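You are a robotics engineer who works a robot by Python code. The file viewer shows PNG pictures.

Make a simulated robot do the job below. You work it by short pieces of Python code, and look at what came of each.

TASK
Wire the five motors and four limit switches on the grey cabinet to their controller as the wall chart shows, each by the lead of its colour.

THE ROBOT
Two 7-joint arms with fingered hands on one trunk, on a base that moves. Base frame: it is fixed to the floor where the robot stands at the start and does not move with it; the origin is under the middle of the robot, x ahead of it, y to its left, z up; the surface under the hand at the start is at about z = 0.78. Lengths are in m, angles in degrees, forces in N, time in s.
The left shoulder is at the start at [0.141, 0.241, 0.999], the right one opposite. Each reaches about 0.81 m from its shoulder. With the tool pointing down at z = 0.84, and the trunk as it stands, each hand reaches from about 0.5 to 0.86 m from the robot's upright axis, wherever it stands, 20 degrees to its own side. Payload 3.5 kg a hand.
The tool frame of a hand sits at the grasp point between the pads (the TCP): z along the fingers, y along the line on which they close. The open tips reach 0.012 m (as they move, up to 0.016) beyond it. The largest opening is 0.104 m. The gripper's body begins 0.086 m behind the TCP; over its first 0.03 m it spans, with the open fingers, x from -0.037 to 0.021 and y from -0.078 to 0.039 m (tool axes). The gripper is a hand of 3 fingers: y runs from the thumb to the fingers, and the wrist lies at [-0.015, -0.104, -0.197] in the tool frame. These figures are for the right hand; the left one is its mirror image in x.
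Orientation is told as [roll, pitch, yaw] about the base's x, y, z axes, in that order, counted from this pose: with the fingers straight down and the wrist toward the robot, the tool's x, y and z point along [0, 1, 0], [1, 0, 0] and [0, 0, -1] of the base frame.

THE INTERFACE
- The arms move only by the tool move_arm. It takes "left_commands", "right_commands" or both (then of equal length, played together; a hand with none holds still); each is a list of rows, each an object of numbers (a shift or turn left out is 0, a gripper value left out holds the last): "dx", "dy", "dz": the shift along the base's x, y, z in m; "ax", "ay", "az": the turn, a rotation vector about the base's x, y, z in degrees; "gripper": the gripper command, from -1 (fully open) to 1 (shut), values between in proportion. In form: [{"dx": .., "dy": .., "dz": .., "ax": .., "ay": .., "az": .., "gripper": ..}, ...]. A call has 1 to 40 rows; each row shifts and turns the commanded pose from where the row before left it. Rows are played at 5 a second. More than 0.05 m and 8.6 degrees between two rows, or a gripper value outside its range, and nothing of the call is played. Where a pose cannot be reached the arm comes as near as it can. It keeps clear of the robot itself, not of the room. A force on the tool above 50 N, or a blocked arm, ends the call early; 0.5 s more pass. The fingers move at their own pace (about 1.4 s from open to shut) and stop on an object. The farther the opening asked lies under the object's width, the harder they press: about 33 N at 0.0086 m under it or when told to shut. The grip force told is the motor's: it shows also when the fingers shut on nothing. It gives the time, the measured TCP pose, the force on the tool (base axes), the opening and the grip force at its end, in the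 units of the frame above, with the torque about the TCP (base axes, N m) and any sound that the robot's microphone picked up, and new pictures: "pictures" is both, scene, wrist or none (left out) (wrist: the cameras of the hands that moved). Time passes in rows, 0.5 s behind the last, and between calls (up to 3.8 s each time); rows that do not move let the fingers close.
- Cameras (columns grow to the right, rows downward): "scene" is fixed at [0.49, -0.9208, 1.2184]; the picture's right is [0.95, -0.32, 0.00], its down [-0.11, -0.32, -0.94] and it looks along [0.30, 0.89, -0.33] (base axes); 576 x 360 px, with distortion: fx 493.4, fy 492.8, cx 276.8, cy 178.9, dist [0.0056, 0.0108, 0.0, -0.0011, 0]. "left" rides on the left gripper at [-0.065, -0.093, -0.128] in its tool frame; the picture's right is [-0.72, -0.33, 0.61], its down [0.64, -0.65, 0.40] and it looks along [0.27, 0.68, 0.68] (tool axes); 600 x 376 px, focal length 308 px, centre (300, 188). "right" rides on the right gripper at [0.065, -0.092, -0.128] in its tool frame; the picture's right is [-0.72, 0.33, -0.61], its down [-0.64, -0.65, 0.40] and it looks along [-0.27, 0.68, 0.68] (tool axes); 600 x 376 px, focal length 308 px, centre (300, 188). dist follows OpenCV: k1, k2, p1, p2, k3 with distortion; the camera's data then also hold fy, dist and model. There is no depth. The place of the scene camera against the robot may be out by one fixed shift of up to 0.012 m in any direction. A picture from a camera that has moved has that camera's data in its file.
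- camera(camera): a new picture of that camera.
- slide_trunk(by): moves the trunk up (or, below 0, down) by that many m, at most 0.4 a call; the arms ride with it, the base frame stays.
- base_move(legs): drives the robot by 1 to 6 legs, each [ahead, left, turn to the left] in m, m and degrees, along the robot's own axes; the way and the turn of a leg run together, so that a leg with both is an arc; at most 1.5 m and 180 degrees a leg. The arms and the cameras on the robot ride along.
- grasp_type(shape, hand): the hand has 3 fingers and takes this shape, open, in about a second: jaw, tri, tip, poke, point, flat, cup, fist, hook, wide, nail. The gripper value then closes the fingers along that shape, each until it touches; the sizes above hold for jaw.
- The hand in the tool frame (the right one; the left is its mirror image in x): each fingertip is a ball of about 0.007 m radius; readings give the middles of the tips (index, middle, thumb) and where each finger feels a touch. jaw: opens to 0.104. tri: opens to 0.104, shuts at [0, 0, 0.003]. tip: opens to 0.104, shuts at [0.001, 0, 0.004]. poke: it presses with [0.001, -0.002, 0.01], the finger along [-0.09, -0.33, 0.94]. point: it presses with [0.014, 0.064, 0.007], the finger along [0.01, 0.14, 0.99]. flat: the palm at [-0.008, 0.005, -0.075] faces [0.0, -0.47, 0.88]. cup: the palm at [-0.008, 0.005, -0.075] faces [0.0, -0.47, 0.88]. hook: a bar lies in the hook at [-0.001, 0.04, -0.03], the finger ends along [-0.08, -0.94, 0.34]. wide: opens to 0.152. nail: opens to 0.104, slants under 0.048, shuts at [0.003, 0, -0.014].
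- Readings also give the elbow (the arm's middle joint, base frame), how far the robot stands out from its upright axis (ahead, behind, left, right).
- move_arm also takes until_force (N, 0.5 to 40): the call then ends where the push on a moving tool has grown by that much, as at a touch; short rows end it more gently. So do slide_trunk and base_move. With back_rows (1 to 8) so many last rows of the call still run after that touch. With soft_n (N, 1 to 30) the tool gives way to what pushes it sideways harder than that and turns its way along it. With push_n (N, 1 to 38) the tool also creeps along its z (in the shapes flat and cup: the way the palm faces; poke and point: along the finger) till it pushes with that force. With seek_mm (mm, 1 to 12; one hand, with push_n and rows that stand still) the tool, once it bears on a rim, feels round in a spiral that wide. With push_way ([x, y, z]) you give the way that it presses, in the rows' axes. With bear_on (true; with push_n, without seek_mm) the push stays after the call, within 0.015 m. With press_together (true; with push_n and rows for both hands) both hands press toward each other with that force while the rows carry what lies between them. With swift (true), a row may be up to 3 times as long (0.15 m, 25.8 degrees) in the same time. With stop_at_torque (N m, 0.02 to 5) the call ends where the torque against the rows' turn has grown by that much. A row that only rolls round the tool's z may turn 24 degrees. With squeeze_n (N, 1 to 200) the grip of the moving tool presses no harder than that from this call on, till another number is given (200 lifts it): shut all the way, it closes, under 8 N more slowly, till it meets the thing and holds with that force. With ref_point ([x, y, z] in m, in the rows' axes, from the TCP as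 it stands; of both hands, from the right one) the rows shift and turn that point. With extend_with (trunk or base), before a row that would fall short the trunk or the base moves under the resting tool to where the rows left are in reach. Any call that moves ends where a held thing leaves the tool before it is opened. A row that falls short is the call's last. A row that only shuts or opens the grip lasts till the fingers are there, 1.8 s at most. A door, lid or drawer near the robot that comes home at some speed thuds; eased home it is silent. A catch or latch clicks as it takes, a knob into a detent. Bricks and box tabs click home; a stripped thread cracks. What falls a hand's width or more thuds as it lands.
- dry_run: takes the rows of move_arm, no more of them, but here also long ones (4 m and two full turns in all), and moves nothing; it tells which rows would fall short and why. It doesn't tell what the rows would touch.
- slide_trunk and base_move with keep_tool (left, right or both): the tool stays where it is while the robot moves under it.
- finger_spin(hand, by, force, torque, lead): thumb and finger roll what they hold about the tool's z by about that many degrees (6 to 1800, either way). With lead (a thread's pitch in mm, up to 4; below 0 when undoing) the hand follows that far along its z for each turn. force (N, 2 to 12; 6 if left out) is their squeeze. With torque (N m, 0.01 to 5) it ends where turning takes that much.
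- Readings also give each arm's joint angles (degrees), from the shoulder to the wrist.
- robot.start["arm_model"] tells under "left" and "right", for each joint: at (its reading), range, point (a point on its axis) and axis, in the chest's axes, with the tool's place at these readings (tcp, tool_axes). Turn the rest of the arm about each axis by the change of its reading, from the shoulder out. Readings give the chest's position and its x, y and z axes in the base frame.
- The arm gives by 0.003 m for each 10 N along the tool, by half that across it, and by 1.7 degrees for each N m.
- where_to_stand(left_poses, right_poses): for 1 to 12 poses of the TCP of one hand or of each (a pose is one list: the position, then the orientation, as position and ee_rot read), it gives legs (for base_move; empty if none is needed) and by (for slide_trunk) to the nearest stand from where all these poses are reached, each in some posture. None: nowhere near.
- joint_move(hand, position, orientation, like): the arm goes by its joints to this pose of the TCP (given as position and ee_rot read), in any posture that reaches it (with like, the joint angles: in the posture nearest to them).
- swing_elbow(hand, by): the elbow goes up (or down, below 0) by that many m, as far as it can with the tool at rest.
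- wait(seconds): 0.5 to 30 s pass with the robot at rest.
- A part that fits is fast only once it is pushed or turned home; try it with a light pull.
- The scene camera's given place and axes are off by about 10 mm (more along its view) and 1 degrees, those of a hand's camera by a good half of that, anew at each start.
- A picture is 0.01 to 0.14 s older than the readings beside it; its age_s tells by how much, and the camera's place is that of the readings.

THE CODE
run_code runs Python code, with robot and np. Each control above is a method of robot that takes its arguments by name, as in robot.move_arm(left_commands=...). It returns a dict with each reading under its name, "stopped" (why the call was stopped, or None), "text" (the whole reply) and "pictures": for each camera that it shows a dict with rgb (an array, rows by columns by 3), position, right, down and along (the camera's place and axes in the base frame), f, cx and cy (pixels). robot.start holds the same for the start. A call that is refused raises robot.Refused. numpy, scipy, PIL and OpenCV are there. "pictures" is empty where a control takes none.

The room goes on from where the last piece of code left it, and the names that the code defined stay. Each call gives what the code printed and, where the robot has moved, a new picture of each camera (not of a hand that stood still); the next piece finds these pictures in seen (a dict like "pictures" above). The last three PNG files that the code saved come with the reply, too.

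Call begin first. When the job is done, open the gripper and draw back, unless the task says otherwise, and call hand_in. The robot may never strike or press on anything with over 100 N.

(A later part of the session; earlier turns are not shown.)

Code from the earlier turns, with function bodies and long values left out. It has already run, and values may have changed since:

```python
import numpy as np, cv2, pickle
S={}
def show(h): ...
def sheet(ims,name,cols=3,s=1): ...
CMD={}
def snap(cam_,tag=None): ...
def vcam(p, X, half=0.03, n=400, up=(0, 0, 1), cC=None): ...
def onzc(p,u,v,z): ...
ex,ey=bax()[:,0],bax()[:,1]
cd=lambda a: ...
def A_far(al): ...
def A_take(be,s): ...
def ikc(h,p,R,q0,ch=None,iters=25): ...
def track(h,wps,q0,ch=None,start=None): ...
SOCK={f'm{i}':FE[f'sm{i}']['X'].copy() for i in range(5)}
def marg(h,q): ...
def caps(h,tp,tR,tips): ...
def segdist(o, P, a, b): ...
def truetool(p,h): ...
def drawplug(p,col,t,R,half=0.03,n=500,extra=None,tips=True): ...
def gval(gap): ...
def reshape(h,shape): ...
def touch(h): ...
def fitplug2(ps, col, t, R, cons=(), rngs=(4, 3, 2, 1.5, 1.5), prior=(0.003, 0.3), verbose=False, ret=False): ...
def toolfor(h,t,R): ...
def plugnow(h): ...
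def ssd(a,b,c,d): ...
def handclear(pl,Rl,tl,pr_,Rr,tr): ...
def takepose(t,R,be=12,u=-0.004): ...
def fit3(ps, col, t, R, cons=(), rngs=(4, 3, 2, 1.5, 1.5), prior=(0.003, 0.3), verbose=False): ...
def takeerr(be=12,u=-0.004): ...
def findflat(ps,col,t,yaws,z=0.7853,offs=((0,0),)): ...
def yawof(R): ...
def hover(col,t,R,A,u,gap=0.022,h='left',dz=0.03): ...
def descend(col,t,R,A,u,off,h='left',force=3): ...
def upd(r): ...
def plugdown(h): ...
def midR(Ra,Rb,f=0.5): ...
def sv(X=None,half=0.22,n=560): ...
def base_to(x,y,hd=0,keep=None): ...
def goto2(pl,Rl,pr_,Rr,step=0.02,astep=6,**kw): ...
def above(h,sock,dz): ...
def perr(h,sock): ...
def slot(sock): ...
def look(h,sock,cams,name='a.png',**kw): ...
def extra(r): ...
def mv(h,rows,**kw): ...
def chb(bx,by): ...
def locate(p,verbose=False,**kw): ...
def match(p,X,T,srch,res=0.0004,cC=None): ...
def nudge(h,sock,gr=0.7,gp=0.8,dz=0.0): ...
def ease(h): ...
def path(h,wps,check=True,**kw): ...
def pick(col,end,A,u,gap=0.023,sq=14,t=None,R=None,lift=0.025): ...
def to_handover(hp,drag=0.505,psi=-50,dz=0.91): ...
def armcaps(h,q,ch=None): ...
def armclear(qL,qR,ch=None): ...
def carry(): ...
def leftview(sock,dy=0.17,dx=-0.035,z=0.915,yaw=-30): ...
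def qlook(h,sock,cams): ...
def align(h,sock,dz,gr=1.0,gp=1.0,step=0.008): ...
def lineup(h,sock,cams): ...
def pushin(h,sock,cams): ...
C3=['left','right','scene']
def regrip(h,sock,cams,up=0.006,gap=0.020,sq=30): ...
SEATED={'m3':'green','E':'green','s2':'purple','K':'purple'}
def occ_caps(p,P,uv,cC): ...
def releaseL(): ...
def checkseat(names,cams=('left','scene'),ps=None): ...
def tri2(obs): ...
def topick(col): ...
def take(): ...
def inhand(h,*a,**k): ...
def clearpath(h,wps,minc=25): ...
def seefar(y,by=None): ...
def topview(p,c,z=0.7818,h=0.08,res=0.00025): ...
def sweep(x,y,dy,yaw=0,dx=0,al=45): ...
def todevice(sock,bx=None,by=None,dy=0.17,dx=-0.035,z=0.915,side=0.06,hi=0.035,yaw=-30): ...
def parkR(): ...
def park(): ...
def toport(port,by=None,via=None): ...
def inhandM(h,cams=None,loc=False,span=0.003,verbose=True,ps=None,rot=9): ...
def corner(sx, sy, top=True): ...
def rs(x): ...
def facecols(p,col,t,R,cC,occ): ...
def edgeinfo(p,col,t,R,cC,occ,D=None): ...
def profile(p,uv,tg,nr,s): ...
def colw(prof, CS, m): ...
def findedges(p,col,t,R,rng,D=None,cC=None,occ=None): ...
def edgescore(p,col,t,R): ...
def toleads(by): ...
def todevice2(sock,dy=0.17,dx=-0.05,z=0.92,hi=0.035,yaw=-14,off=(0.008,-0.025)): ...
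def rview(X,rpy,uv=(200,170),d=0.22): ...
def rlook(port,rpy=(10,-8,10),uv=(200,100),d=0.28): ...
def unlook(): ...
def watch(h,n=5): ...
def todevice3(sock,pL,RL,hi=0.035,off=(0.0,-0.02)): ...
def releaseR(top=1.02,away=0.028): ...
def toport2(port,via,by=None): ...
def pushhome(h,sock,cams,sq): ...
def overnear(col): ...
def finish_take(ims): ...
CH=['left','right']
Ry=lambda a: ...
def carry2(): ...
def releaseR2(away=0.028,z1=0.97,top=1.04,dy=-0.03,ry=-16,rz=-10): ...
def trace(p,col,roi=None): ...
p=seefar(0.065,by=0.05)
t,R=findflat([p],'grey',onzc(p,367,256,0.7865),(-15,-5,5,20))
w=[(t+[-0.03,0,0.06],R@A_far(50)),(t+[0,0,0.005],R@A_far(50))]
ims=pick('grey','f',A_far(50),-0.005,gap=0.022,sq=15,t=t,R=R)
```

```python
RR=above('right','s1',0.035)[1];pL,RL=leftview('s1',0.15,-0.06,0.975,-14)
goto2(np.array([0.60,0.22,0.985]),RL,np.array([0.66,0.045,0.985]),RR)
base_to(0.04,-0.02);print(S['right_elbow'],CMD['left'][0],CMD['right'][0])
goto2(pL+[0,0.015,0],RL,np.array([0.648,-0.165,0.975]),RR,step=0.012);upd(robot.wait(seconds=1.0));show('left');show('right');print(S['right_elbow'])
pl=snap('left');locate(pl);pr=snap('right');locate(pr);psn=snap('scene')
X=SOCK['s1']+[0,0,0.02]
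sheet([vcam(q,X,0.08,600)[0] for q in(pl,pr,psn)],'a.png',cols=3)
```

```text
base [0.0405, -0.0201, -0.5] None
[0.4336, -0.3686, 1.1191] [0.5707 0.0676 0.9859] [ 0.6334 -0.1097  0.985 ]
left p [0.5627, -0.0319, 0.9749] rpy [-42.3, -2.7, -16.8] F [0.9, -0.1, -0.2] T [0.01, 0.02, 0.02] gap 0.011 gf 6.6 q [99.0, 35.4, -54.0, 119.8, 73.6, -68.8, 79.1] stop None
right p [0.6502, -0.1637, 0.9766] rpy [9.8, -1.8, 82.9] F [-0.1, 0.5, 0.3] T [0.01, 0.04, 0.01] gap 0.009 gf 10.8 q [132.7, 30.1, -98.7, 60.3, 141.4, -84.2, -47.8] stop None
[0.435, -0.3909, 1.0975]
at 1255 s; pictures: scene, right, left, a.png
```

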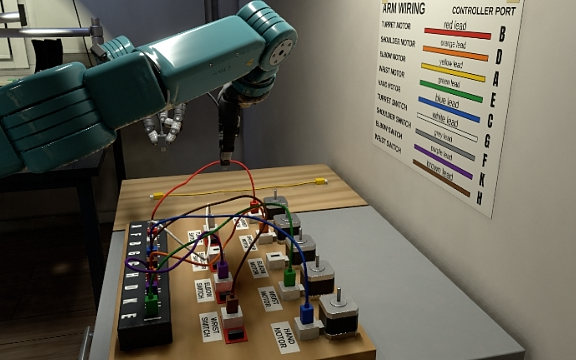

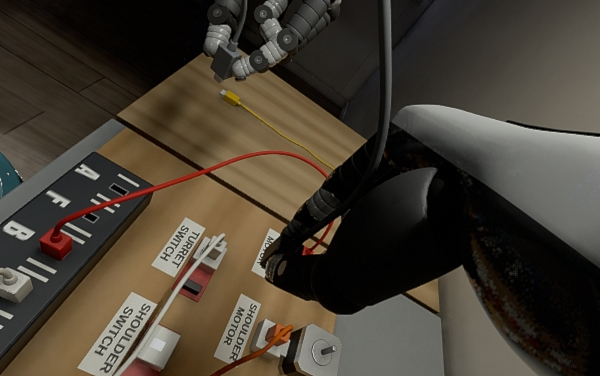

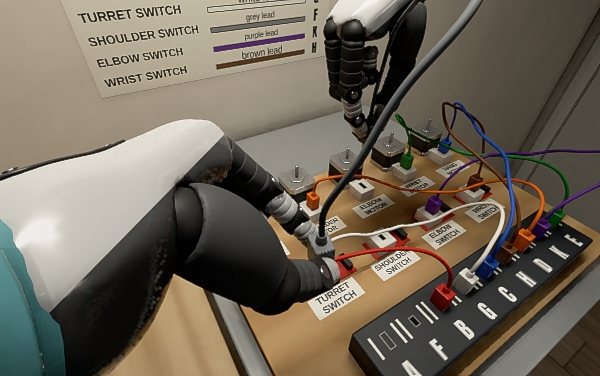

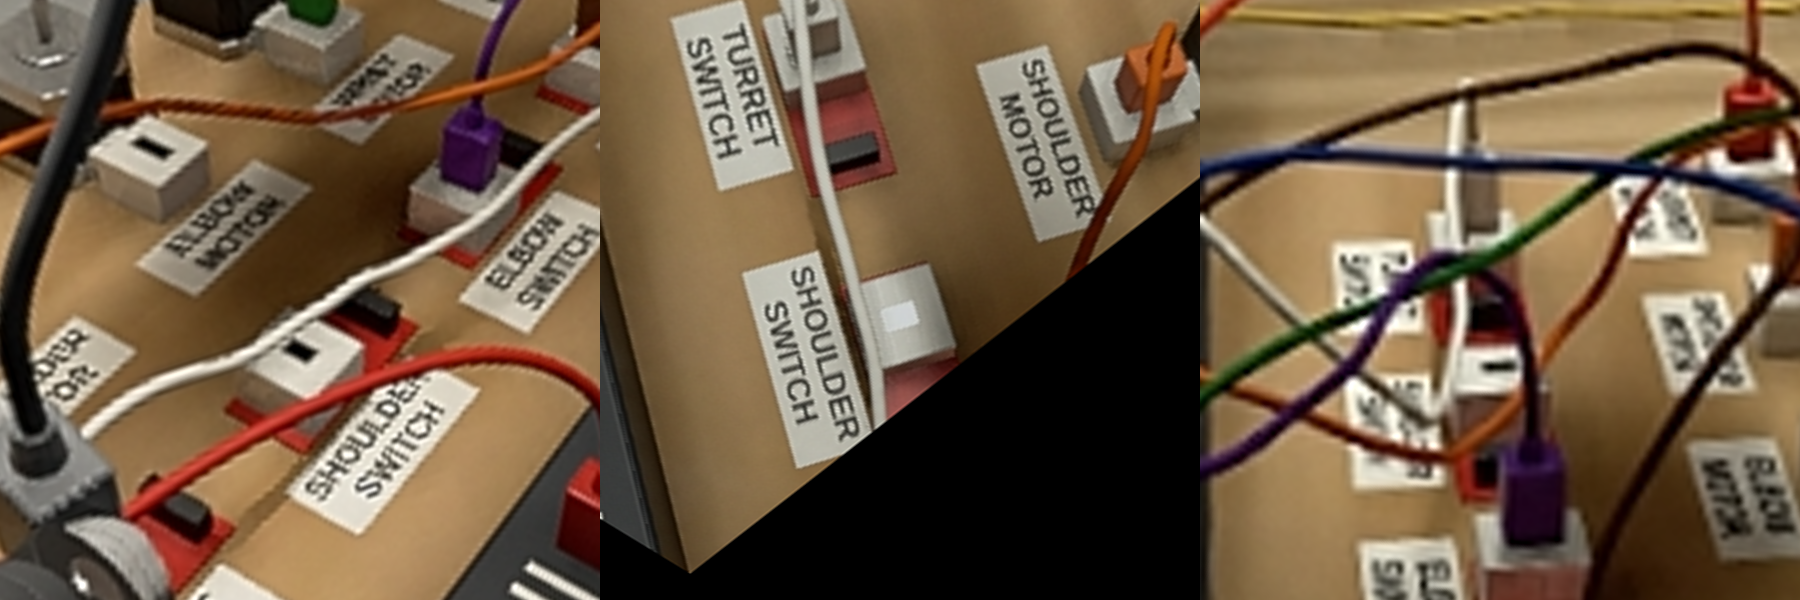

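```python
inhandM('right',CH,loc=True)
pR,RR=above('right','s1',0.030)
r=goto2(pL+[0,0,-0.005],RL,pR+[0.012,0.022,0.015],RR,step=0.008,until_force=4);show('right');i=[sv(np.array([0.6,-0.25,0.92]),0.16,700)]
if not r['stopped']:
    r=goto2(pL+[0,-0.01,-0.012],RL,pR+[0.006,0,0],RR,step=0.006,until_force=4);upd(robot.wait(seconds=0.5));show('right');show('left');print(S['right_elbow'])
i.append(sv(np.array([0.6,-0.25,0.92]),0.16,700));sheet(i,'b.png',cols=2)
inhandM('right',CH,loc=True);ims=look('right','s1',CH);sheet(ims,'a.png',cols=2)
```

```text
multi [9.4, 9.3, 9.3, 9.3, 9.3, 9.2, 8.0, 8.0, 7.9, 7.4, 7.2, 7.2, 5.5] moved [-0.6  0.8  1.5] [-0.  1.  0.]
grey n [49, 55] med 0.29 inl 87 shift [[0.0, 0.0, 0.0], [-0.0, -0.0, -0.0]]
  in-hand change mm [-0.  0. -0.] deg(plug axes) [-0.1 -0.1 -0. ] tips in plug [-5.7  0.9 -9.7] [-6.9  0.5 12.2]
right p [0.6371, -0.1728, 0.8966] rpy [9.9, -1.4, 82.9] F [-0.3, -0.7, -0.3] T [0.01, -0.01, -0.01] gap 0.009 gf 9.6 q [125.3, 37.3, -98.6, 73.8, 136.1, -74.7, -47.7] stop None
right p [0.6318, -0.1947, 0.8821] rpy [9.9, -1.2, 82.9] F [-0.7, -0.9, 0.1] T [-0.04, 0.03, 0.0] gap 0.009 gf 10.1 q [125.1, 40.8, -100.6, 76.1, 136.6, -74.0, -50.2] stop None
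left p [0.5629, -0.0582, 0.9625] rpy [-42.3, -2.7, -16.8] F [0.9, -0.8, -0.3] T [0.01, 0.02, -0.03] gap 0.0116 gf 6.9 q [98.4, 31.1, -56.5, 118.7, 68.8, -68.5, 81.6] stop None
[0.4212, -0.4372, 1.0556]
multi [11.4, 11.4, 11.4, 11.4, 11.4, 11.4, 11.4, 11.4, 11.4, 11.4, 11.4, 8.9, 6.9] moved [-0.   0.4  0. ] [-0.3 -2.3 -0.6]
grey n [74, 56] med 0.18 inl 115 shift [[-0.0, -0.0, -0.0], [0.0, 0.0, 0.0]]
  in-hand change mm [-0.   0.1 -0. ] deg(plug axes) [-0.  -0.2 -0.1] tips in plug [-6.2  0.8 -9. ] [-6.3  0.3 12.9]
locate left 21 med err 0.07 [-1.6 -0.9  0. ] [-0.09  0.05 -0.09]
locate right 12 med err 0.065 [ 0.  -0.2  1.2] [-0.08  0.03 -0.1 ]
grey n [73, 57] med 0.2 inl 114 shift [[-0.0, -0.0, -0.0], [0.0, 0.0, 0.0]]
  in-hand change mm [ 0.  -0.1 -0. ] deg(plug axes) [0.1 0.2 0.1] tips in plug [-6.1  0.8 -9. ] [-6.3  0.4 12.8]
  tongue tip vs s1 (ex,ey,z) mm [ 8.2  0.6 33. ] tilt deg [-2.1  0.8  0.3]
at 1260 s; pictures: scene, right, left, b.png, a.png
```

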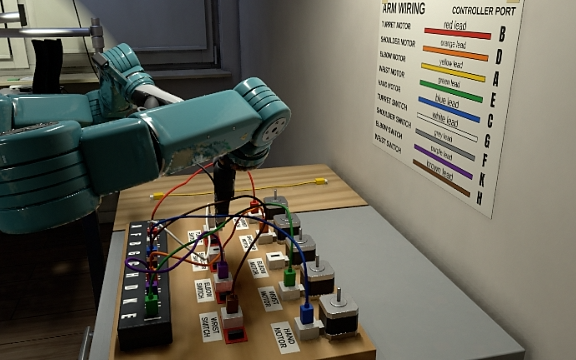

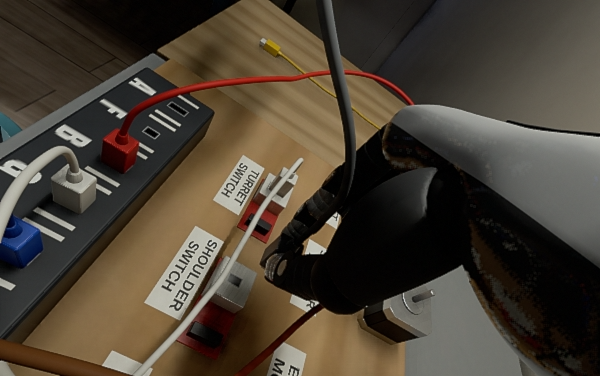

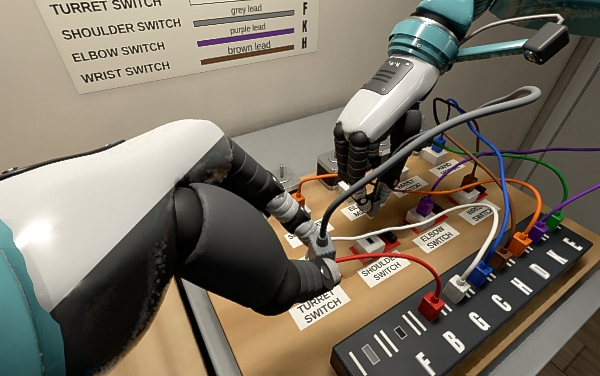

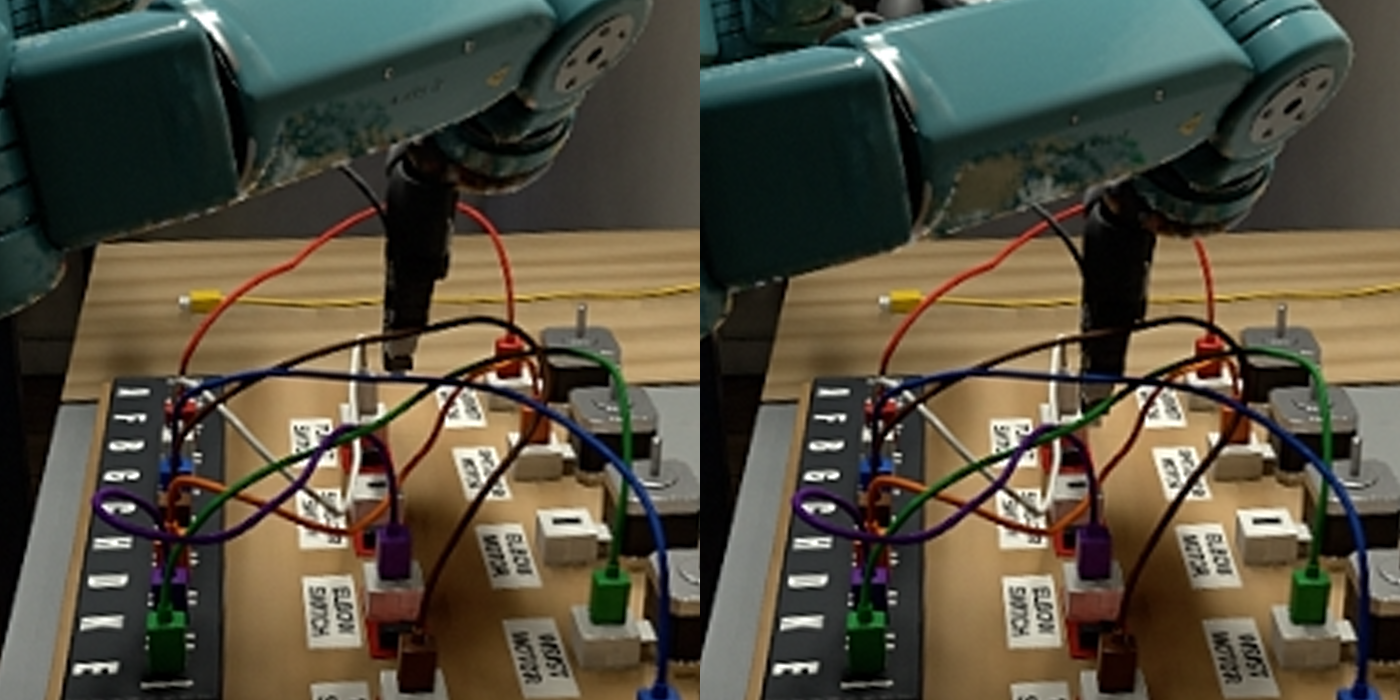

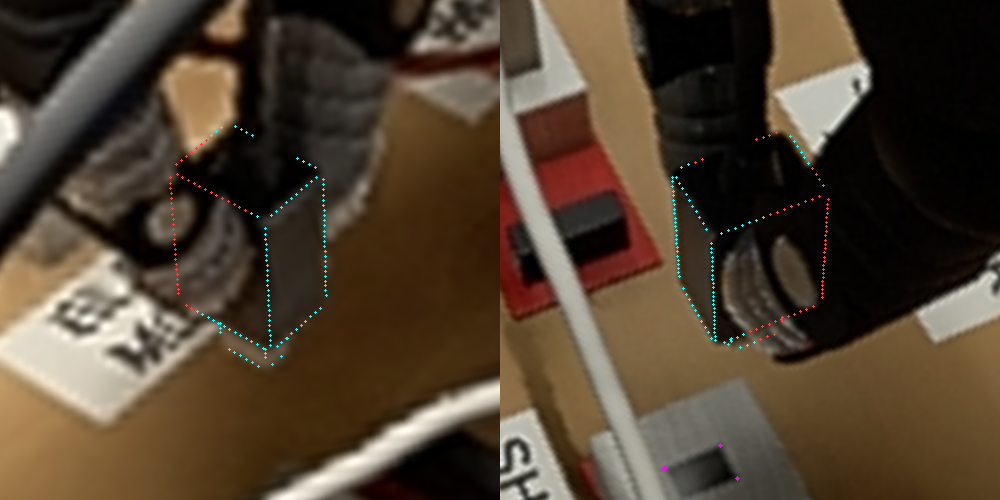

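```python
SOCK['tmp']=SOCK['s1']+ex*0.006
align('right','tmp',0.005,step=0.005);del SOCK['tmp'];show('right');i0,e,a=qlook('right','s1',CH)
for k in range(4):
    align('right','s1',0.0028,gr=0.6 if np.abs(a).max()>1.8 else 0,gp=0.9,step=0.003);ims,e,a=qlook('right','s1',CH)
    if np.hypot(*e[:2])<0.7 and np.abs(a).max()<3:break
show('right');sheet(i0+ims,'a.png',cols=2);sheet([sv(np.array([0.6,-0.25,0.92]),0.16,700)],'b.png',cols=1)
```

```text
right p [0.6269, -0.1958, 0.8531] rpy [8.8, -3.0, 82.0] F [0.5, 0.7, 0.1] T [0.0, 0.01, -0.02] gap 0.009 gf 10.1 q [121.7, 43.8, -100.1, 80.3, 134.8, -69.1, -51.2] stop None
   loc ['left', 'right'] shift 0.0  tongue tip vs s1 (ex,ey,z) mm [5.4 0.1 4.2] tilt deg [ 0.8 -0.4 -1.1]
   loc ['left', 'right'] shift 0.0  tongue tip vs s1 (ex,ey,z) mm [ 0.8 -0.8  2.7] tilt deg [-0.  -0.1 -1.9]
   loc ['left', 'right'] shift 0.0  tongue tip vs s1 (ex,ey,z) mm [0.5 0.6 2.8] tilt deg [ 0.6 -1.2 -0.3]
   loc ['left', 'right'] shift 0.0  tongue tip vs s1 (ex,ey,z) mm [ 0.3 -0.5  2.9] tilt deg [ 1.2 -1.7 -1. ]
right p [0.6232, -0.1948, 0.8516] rpy [8.9, -2.9, 83.5] F [0.2, 0.3, -1.6] T [-0.02, -0.05, 0.03] gap 0.009 gf 9.6 q [121.3, 44.2, -99.8, 81.3, 134.7, -69.5, -51.8] stop None
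at 1266 s; pictures: scene, right, a.png, b.png
```

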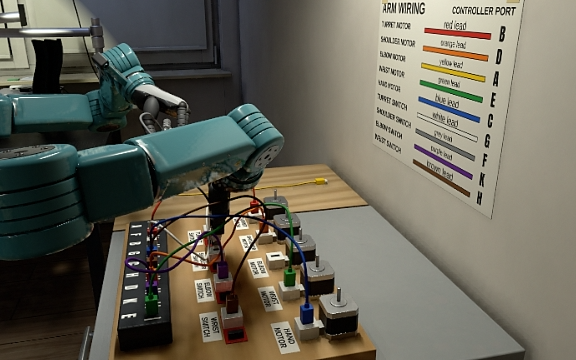

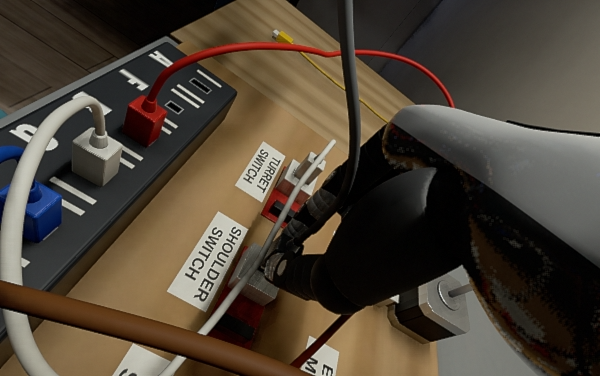

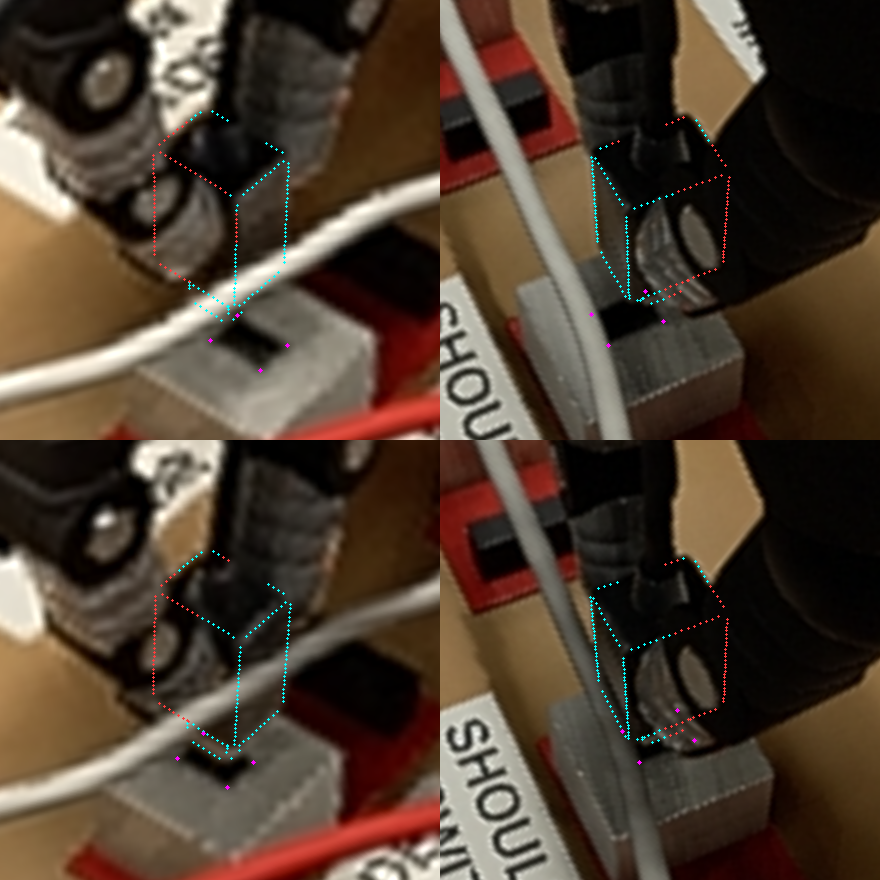

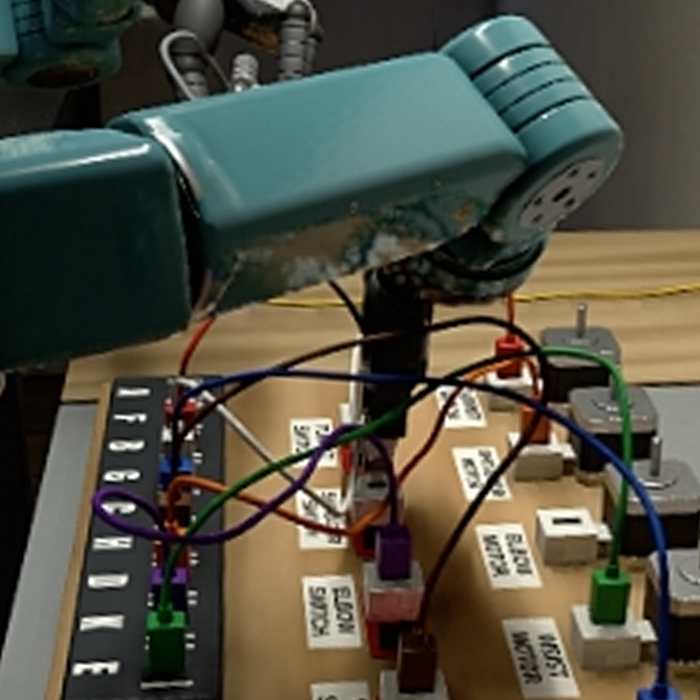

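```python
r=mv('right',[dict(dz=-0.001)]*8,until_force=5);show('right');print(S['right_fingertips'])
i1,e,a=qlook('right','s1',CH);i2=[]
if e[2]<-1 and np.abs(a).max()<4:
    i2,ok=pushhome('right','s1',CH,14)
sheet(i1+i2,'a.png',cols=2)
```

```text
right p [0.623, -0.1934, 0.8477] rpy [8.8, -2.9, 83.4] F [0.1, -0.8, 1.5] T [0.02, 0.01, 0.01] gap 0.0091 gf 9.9 q [120.6, 44.1, -99.5, 81.3, 134.3, -69.1, -51.8] stop stopped in row 8 (right hand): the force on the tool changed by as much as was asked; the commanded pose now lies on the row's line, as far along as the tool got
[[0.0009, 0.0096, 0.0033], [-0.008, -0.0017, -0.0588], [0.0013, -0.0118, 0.0017]]
   loc ['left', 'right'] shift 0.0  tongue tip vs s1 (ex,ey,z) mm [ 1.3 -1.3 -1.5] tilt deg [-2.2 -3.8 -1.9]
right p [0.6228, -0.1942, 0.8457] rpy [8.8, -3.0, 83.4] F [0.6, -1.0, 6.2] T [-0.05, 0.0, -0.02] gap 0.0094 gf 13.6 q [120.4, 44.2, -99.4, 81.6, 134.1, -68.9, -51.9] stop None
   loc ['left', 'right'] shift 0.0  tongue tip vs s1 (ex,ey,z) mm [-0.  -0.3 -4.7] tilt deg [-2.2  0.3  5. ]
  extra {'heard': 'snap'}
right p [0.6221, -0.1932, 0.8398] rpy [8.7, -3.0, 83.2] F [-0.1, -2.2, 9.3] T [-0.04, -0.03, 0.0] gap 0.0094 gf 13.9 q [119.6, 44.4, -99.4, 82.0, 133.6, -68.2, -52.1] stop None
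   loc ['left', 'right'] shift 0.0  tongue tip vs s1 (ex,ey,z) mm [ 1.2  0.2 -9.4] tilt deg [ 1.5 -2.8  3.3]
SNAP
at 1272 s; pictures: scene, right, a.png
```

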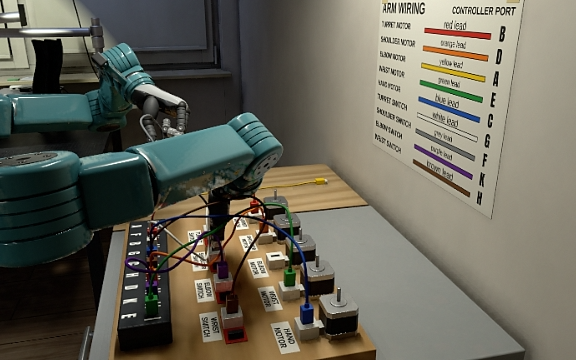

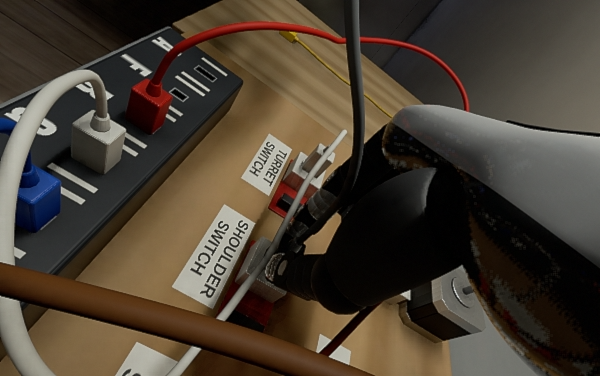

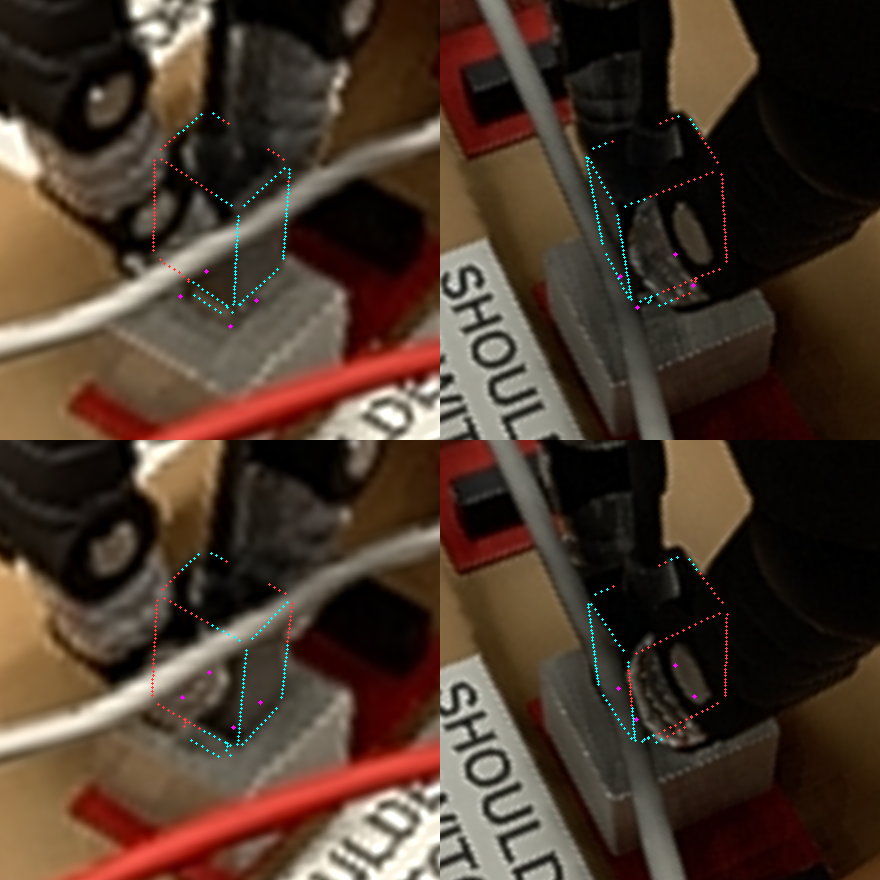

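```python
SEATED['s1']='grey';releaseR2(away=0.025,dy=-0.02)
sheet(inhandM('left',C3,loc=True),'a.png',cols=3)
sheet(checkseat(['s1'],cams=('left','right')),'c.png',cols=3)
```

```text
right p [0.623, -0.1935, 0.8398] rpy [8.9, -2.8, 83.4] F [0.4, -0.7, 0.0] T [0.0, 0.0, 0.0] gap 0.009 gf 13.8 q [119.7, 44.4, -99.2, 81.8, 133.6, -68.6, -51.9] stop None
right p [0.6476, -0.1968, 0.9012] rpy [5.8, -3.4, 83.7] F [0.3, -0.6, 0.4] T [0.04, -0.03, 0.01] gap 0.021 gf 0.1 q [124.6, 40.7, -96.6, 73.4, 135.0, -75.0, -52.7] stop None
right p [0.6461, -0.2164, 1.0387] rpy [-7.0, -5.0, 74.5] F [0.2, -0.6, 0.3] T [-0.01, -0.01, -0.01] gap 0.021 gf 0.0 q [143.8, 44.7, -97.4, 77.7, 131.7, -73.9, -41.0] stop None
multi [10.9, 10.5, 10.2, 9.8, 9.8, 9.7, 9.7, 9.7, 9.6, 9.4, 9.4, 9.4, 9.3] moved [ 0.1 -0.3 -0.4] [-2.5 -1.2 -1.2]
grey n [36, 78, 81] med 0.23 inl 157 shift [[-0.0, -0.0, -0.0], [0.0, 0.0, 0.0], [-0.1, 0.0, 0.0]]
  in-hand change mm [-0.   0.   0.1] deg(plug axes) [ 0.3  0.2 -0.1] tips in plug [ -2.8 -11.3   1.6] [-2.7 13.9  2.5]
s1 grey offset mm [-0.4  0.2 -0.4] tilt [-1.5 -1.   0.4] inl 144
at 1286 s; pictures: scene, right, b.png, a.png, c.png
```

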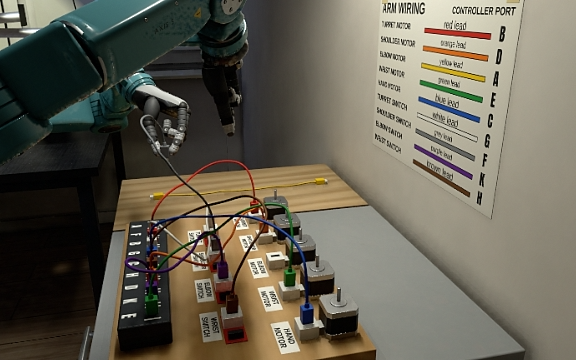

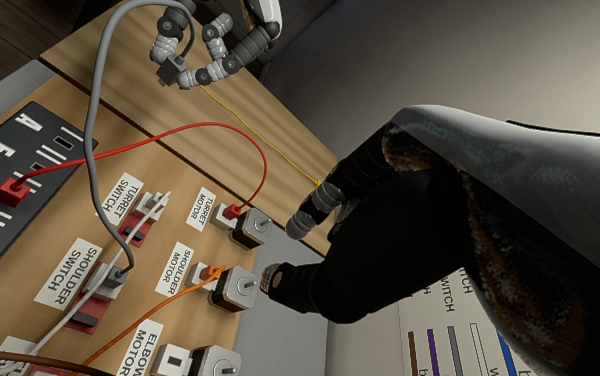

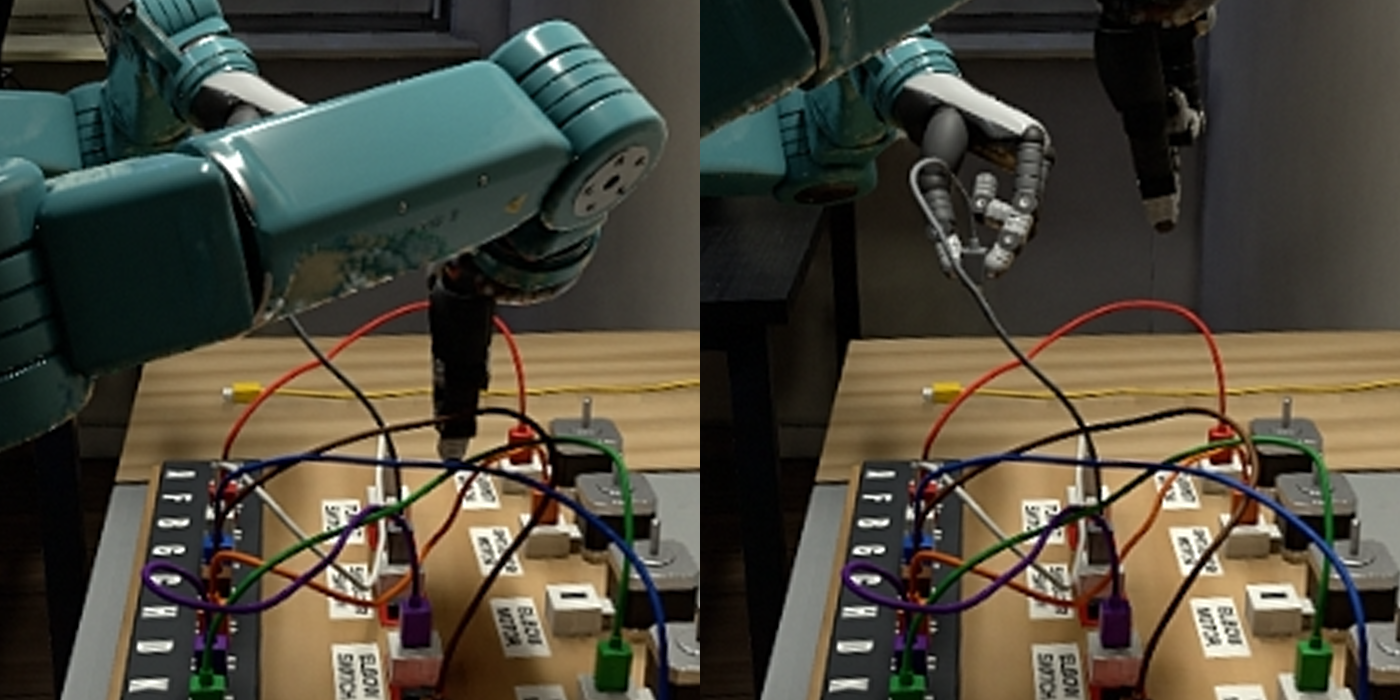

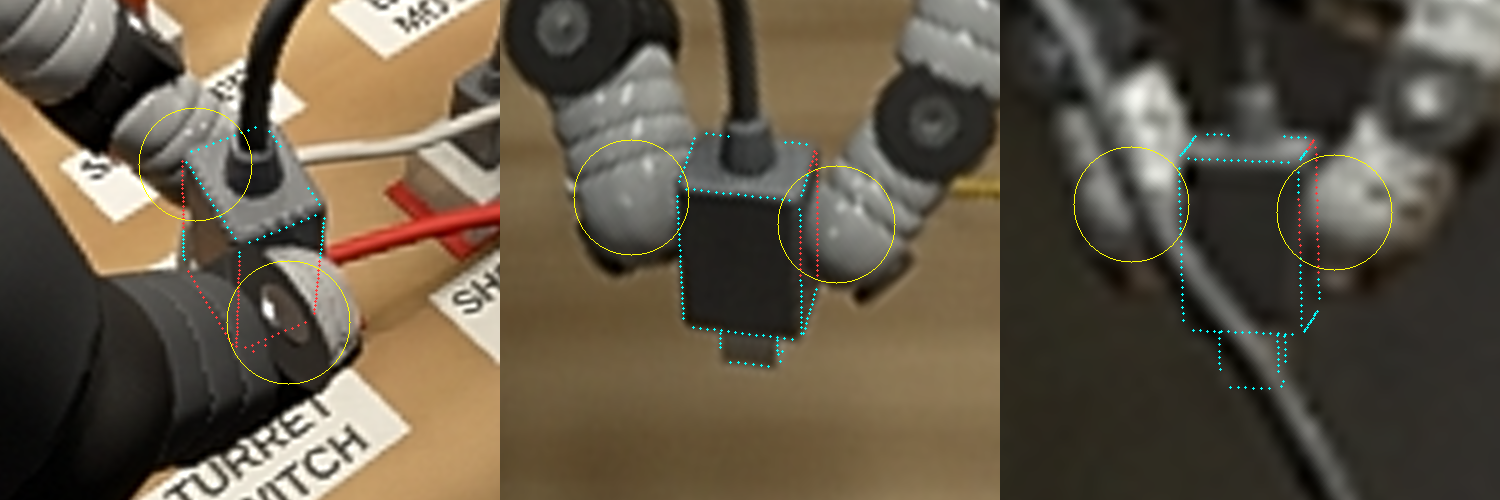

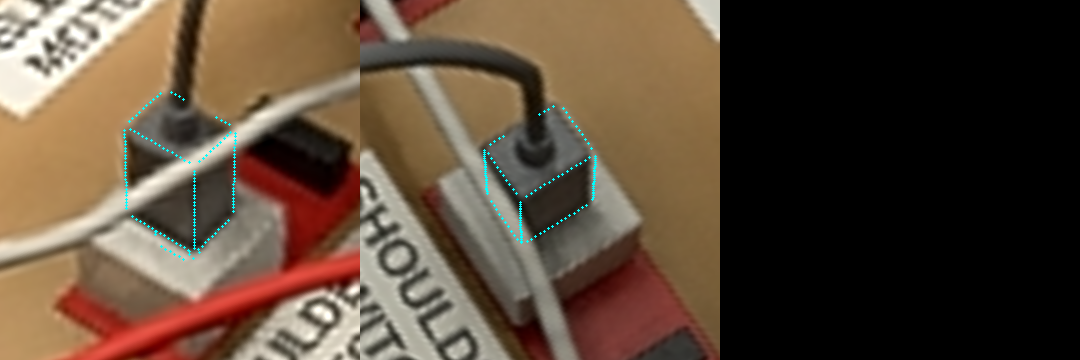

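```python
park()
ims=toport2('F',[[0.50,-0.055,0.955],[0.49,-0.07,0.90],[0.505,-0.105,0.89]]);sheet(ims,'a.png',cols=3)
```

```text
right p [0.4386, -0.5014, 1.05] rpy [0.1, -20.2, 0.1] F [0.0, 0.0, -0.4] T [0.01, 0.05, -0.02] gap 0.021 gf 0.0 q [149.7, 107.5, -71.4, 121.0, 95.9, -89.0, 14.0] stop None
base [-0.0391, -0.0201, -0.4] None
left p [0.5654, -0.0582, 0.9629] rpy [-42.4, -2.6, -16.8] F [-0.8, -0.4, -0.7] T [-0.02, 0.02, 0.01] gap 0.0116 gf 6.8 q [98.1, 26.3, -56.6, 98.9, 73.0, -64.0, 65.1] stop None
left p [0.5271, -0.123, 0.8842] rpy [-43.5, -1.8, -5.0] F [0.1, 0.1, 0.2] T [-0.02, 0.0, 0.02] gap 0.0116 gf 6.8 q [89.9, 19.0, -65.7, 110.7, 43.2, -67.7, 95.2] stop None
base [-0.1095, -0.0191, -0.6] None
view tcp [ 0.439 -0.261  0.884] cam [ 0.323 -0.239  1.007]
  arm clearance (128, 3, 1)
right p [0.4387, -0.2601, 0.8823] rpy [10.1, -7.8, 10.2] F [-0.3, -0.5, -0.9] T [-0.01, 0.02, -0.02] gap 0.021 gf 0.1 q [122.7, 73.0, -93.2, 128.3, 70.9, -57.8, 54.8] stop None
multi [11.1, 11.1, 11.1, 11.1, 11.0, 11.0, 10.9, 10.8, 10.8, 8.3, 7.9, 7.2, 6.8] moved [-0.8  0.5 -0. ] [ 0.9  2.1 -0.4]
grey n [33, 86, 90] med 0.24 inl 180 shift [[-0.0, -0.0, -0.0], [-0.0, 0.0, -0.0], [0.3, 0.0, 0.1]]
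  in-hand change mm [-0.  0.  0.] deg(plug axes) [ 0.1 -0.4 -0.2] tips in plug [ -2.7 -10.5   2. ] [-2.4 14.5  2.8]
[[-0.0009, 0.0106, 0.0034], [0.0097, -0.002, -0.0592], [-0.0003, -0.0143, 0.0028]]
locate left 12 med err 0.076 [ 0.1 -0.6 -0.3] [-0.08 -0.02 -0.09]
locate right 14 med err 0.158 [-0.9 -0.3  1.1] [-0.    0.01 -0.04]
grey n [41, 93, 94] med 0.26 inl 171 shift [[-0.0, -0.0, -0.0], [-0.0, 0.0, -0.0], [0.3, 0.0, 0.1]]
  in-hand change mm [ 0.  -0.  -0.1] deg(plug axes) [-0.3  0.7  0.4] tips in plug [ -2.8 -10.5   1.9] [-2.3 14.4  2.8]
  tongue tip vs F (ex,ey,z) mm [ 0.6  2.4 24.9] tilt deg [-2.4 -0.4 -0.6]
at 1308 s; pictures: scene, right, left, b.png, a.png
```

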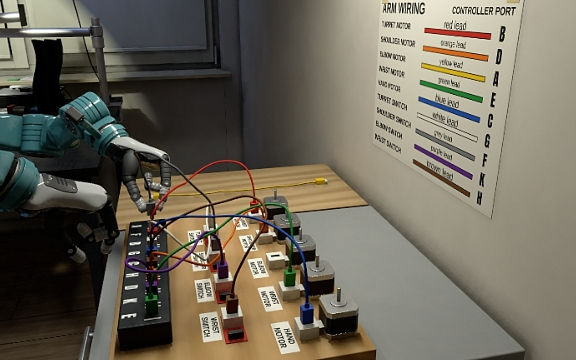

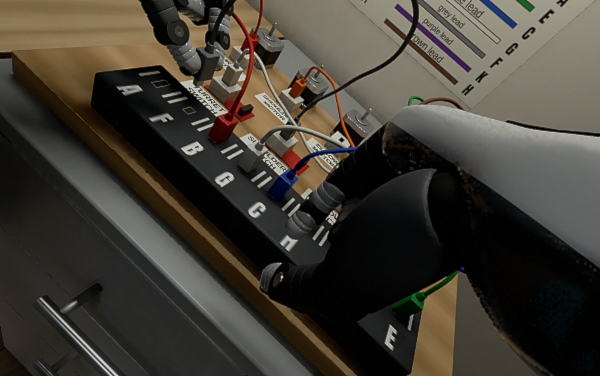

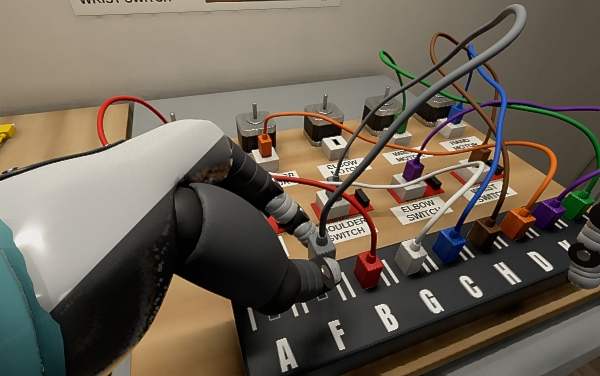

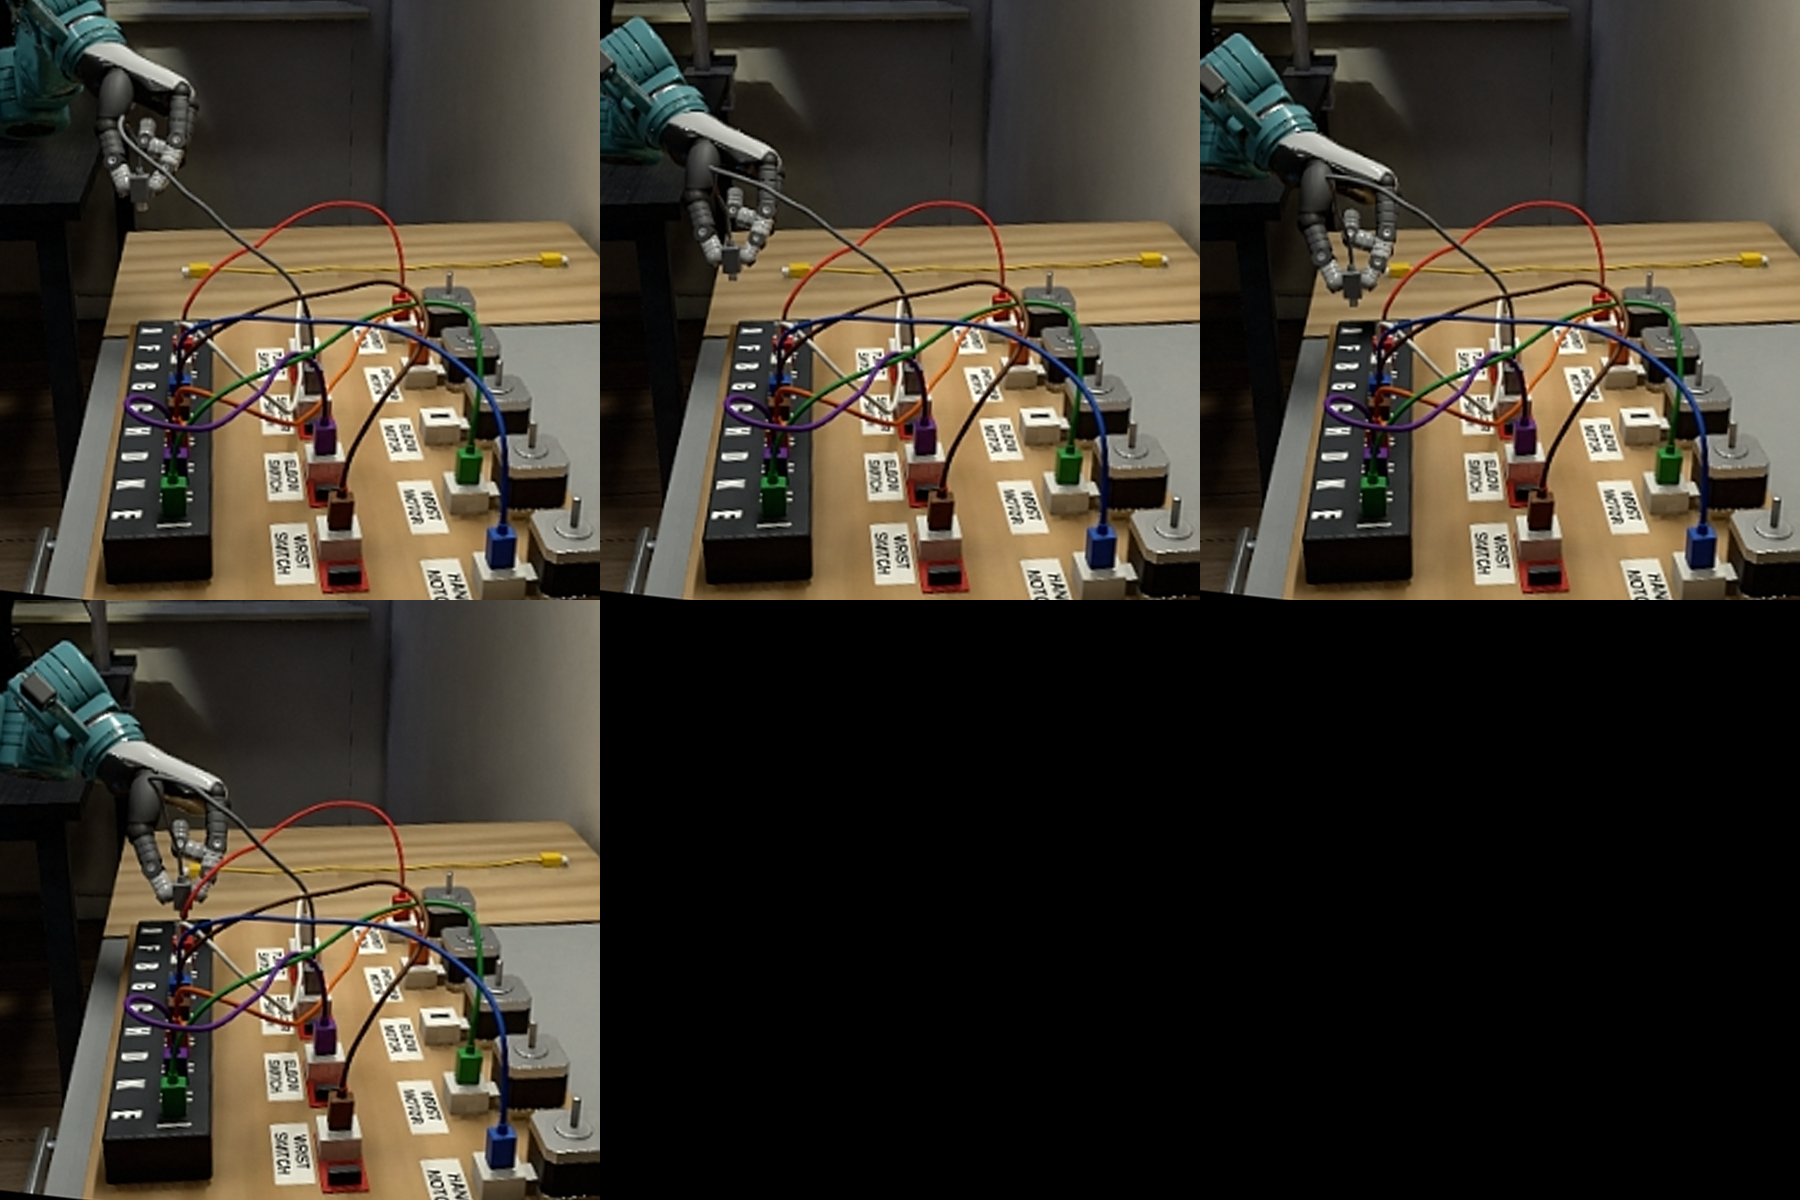

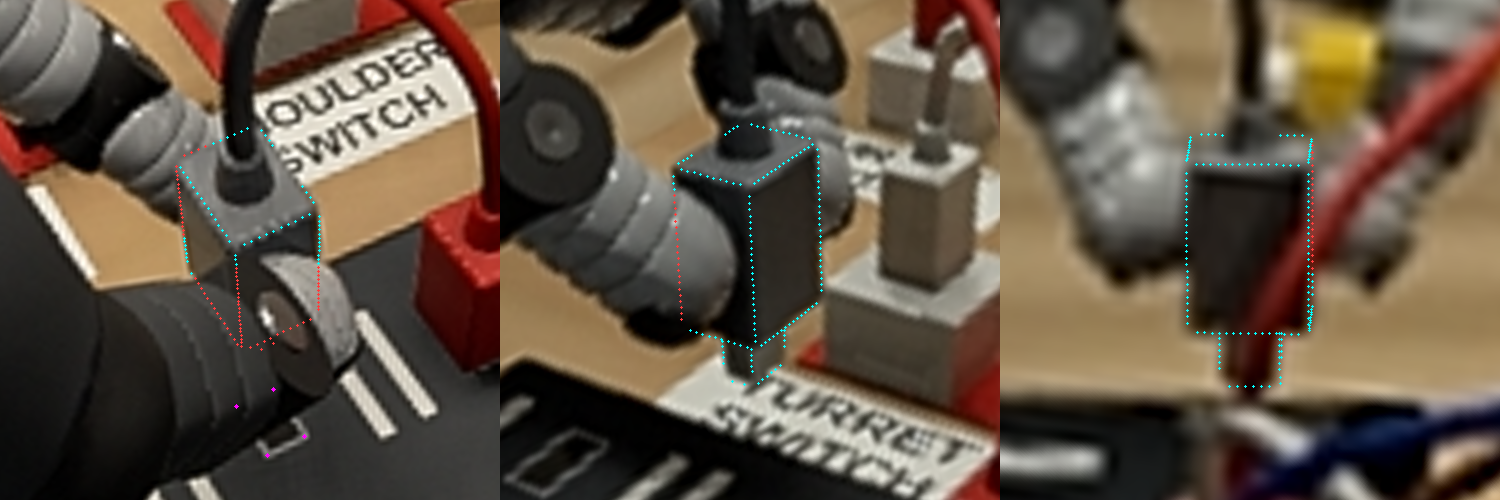

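```python
ims=lineup('left','F',CH);show('left')
r=mv('left',[dict(dz=-0.001)]*8,until_force=5);show('left');print(S['left_fingertips'])
i2,e,a=qlook('left','F',CH);sheet(ims+i2,'a.png',cols=2)
```

```text
loc ['left', 'right'] shift 0.0  tongue tip vs F (ex,ey,z) mm [ 0.5 -0.3  8.5] tilt deg [-0.3 -0.7 -1.9]
   loc ['left', 'right'] shift 0.0  tongue tip vs F (ex,ey,z) mm [1.2 0.7 0.7] tilt deg [ 0.7 -3.2 -2. ]
   loc ['left', 'right'] shift 0.0  tongue tip vs F (ex,ey,z) mm [-0.  -0.3  3.5] tilt deg [ 0.5 -0.8 -0.3]
left p [0.5264, -0.1264, 0.8625] rpy [-41.1, 1.1, -2.0] F [0.0, -0.2, 0.5] T [-0.02, 0.02, 0.02] gap 0.0108 gf 7.1 q [90.7, 13.6, -65.5, 91.7, 46.8, -62.9, 86.0] stop None
left p [0.5273, -0.127, 0.8571] rpy [-41.1, 1.0, -2.0] F [0.8, 1.3, 2.6] T [0.0, -0.02, 0.0] gap 0.0121 gf 15.0 q [89.9, 13.7, -65.7, 91.9, 46.1, -62.4, 86.1] stop None
[[-0.0009, 0.0106, 0.0034], [0.0097, -0.002, -0.0592], [0.0001, -0.0139, 0.0016]]
   loc ['left', 'right'] shift 0.0  tongue tip vs F (ex,ey,z) mm [-0.3  0.5 -1.2] tilt deg [ 3.3 -0.8  0.4]
at 1315 s; pictures: scene, left, a.png
```

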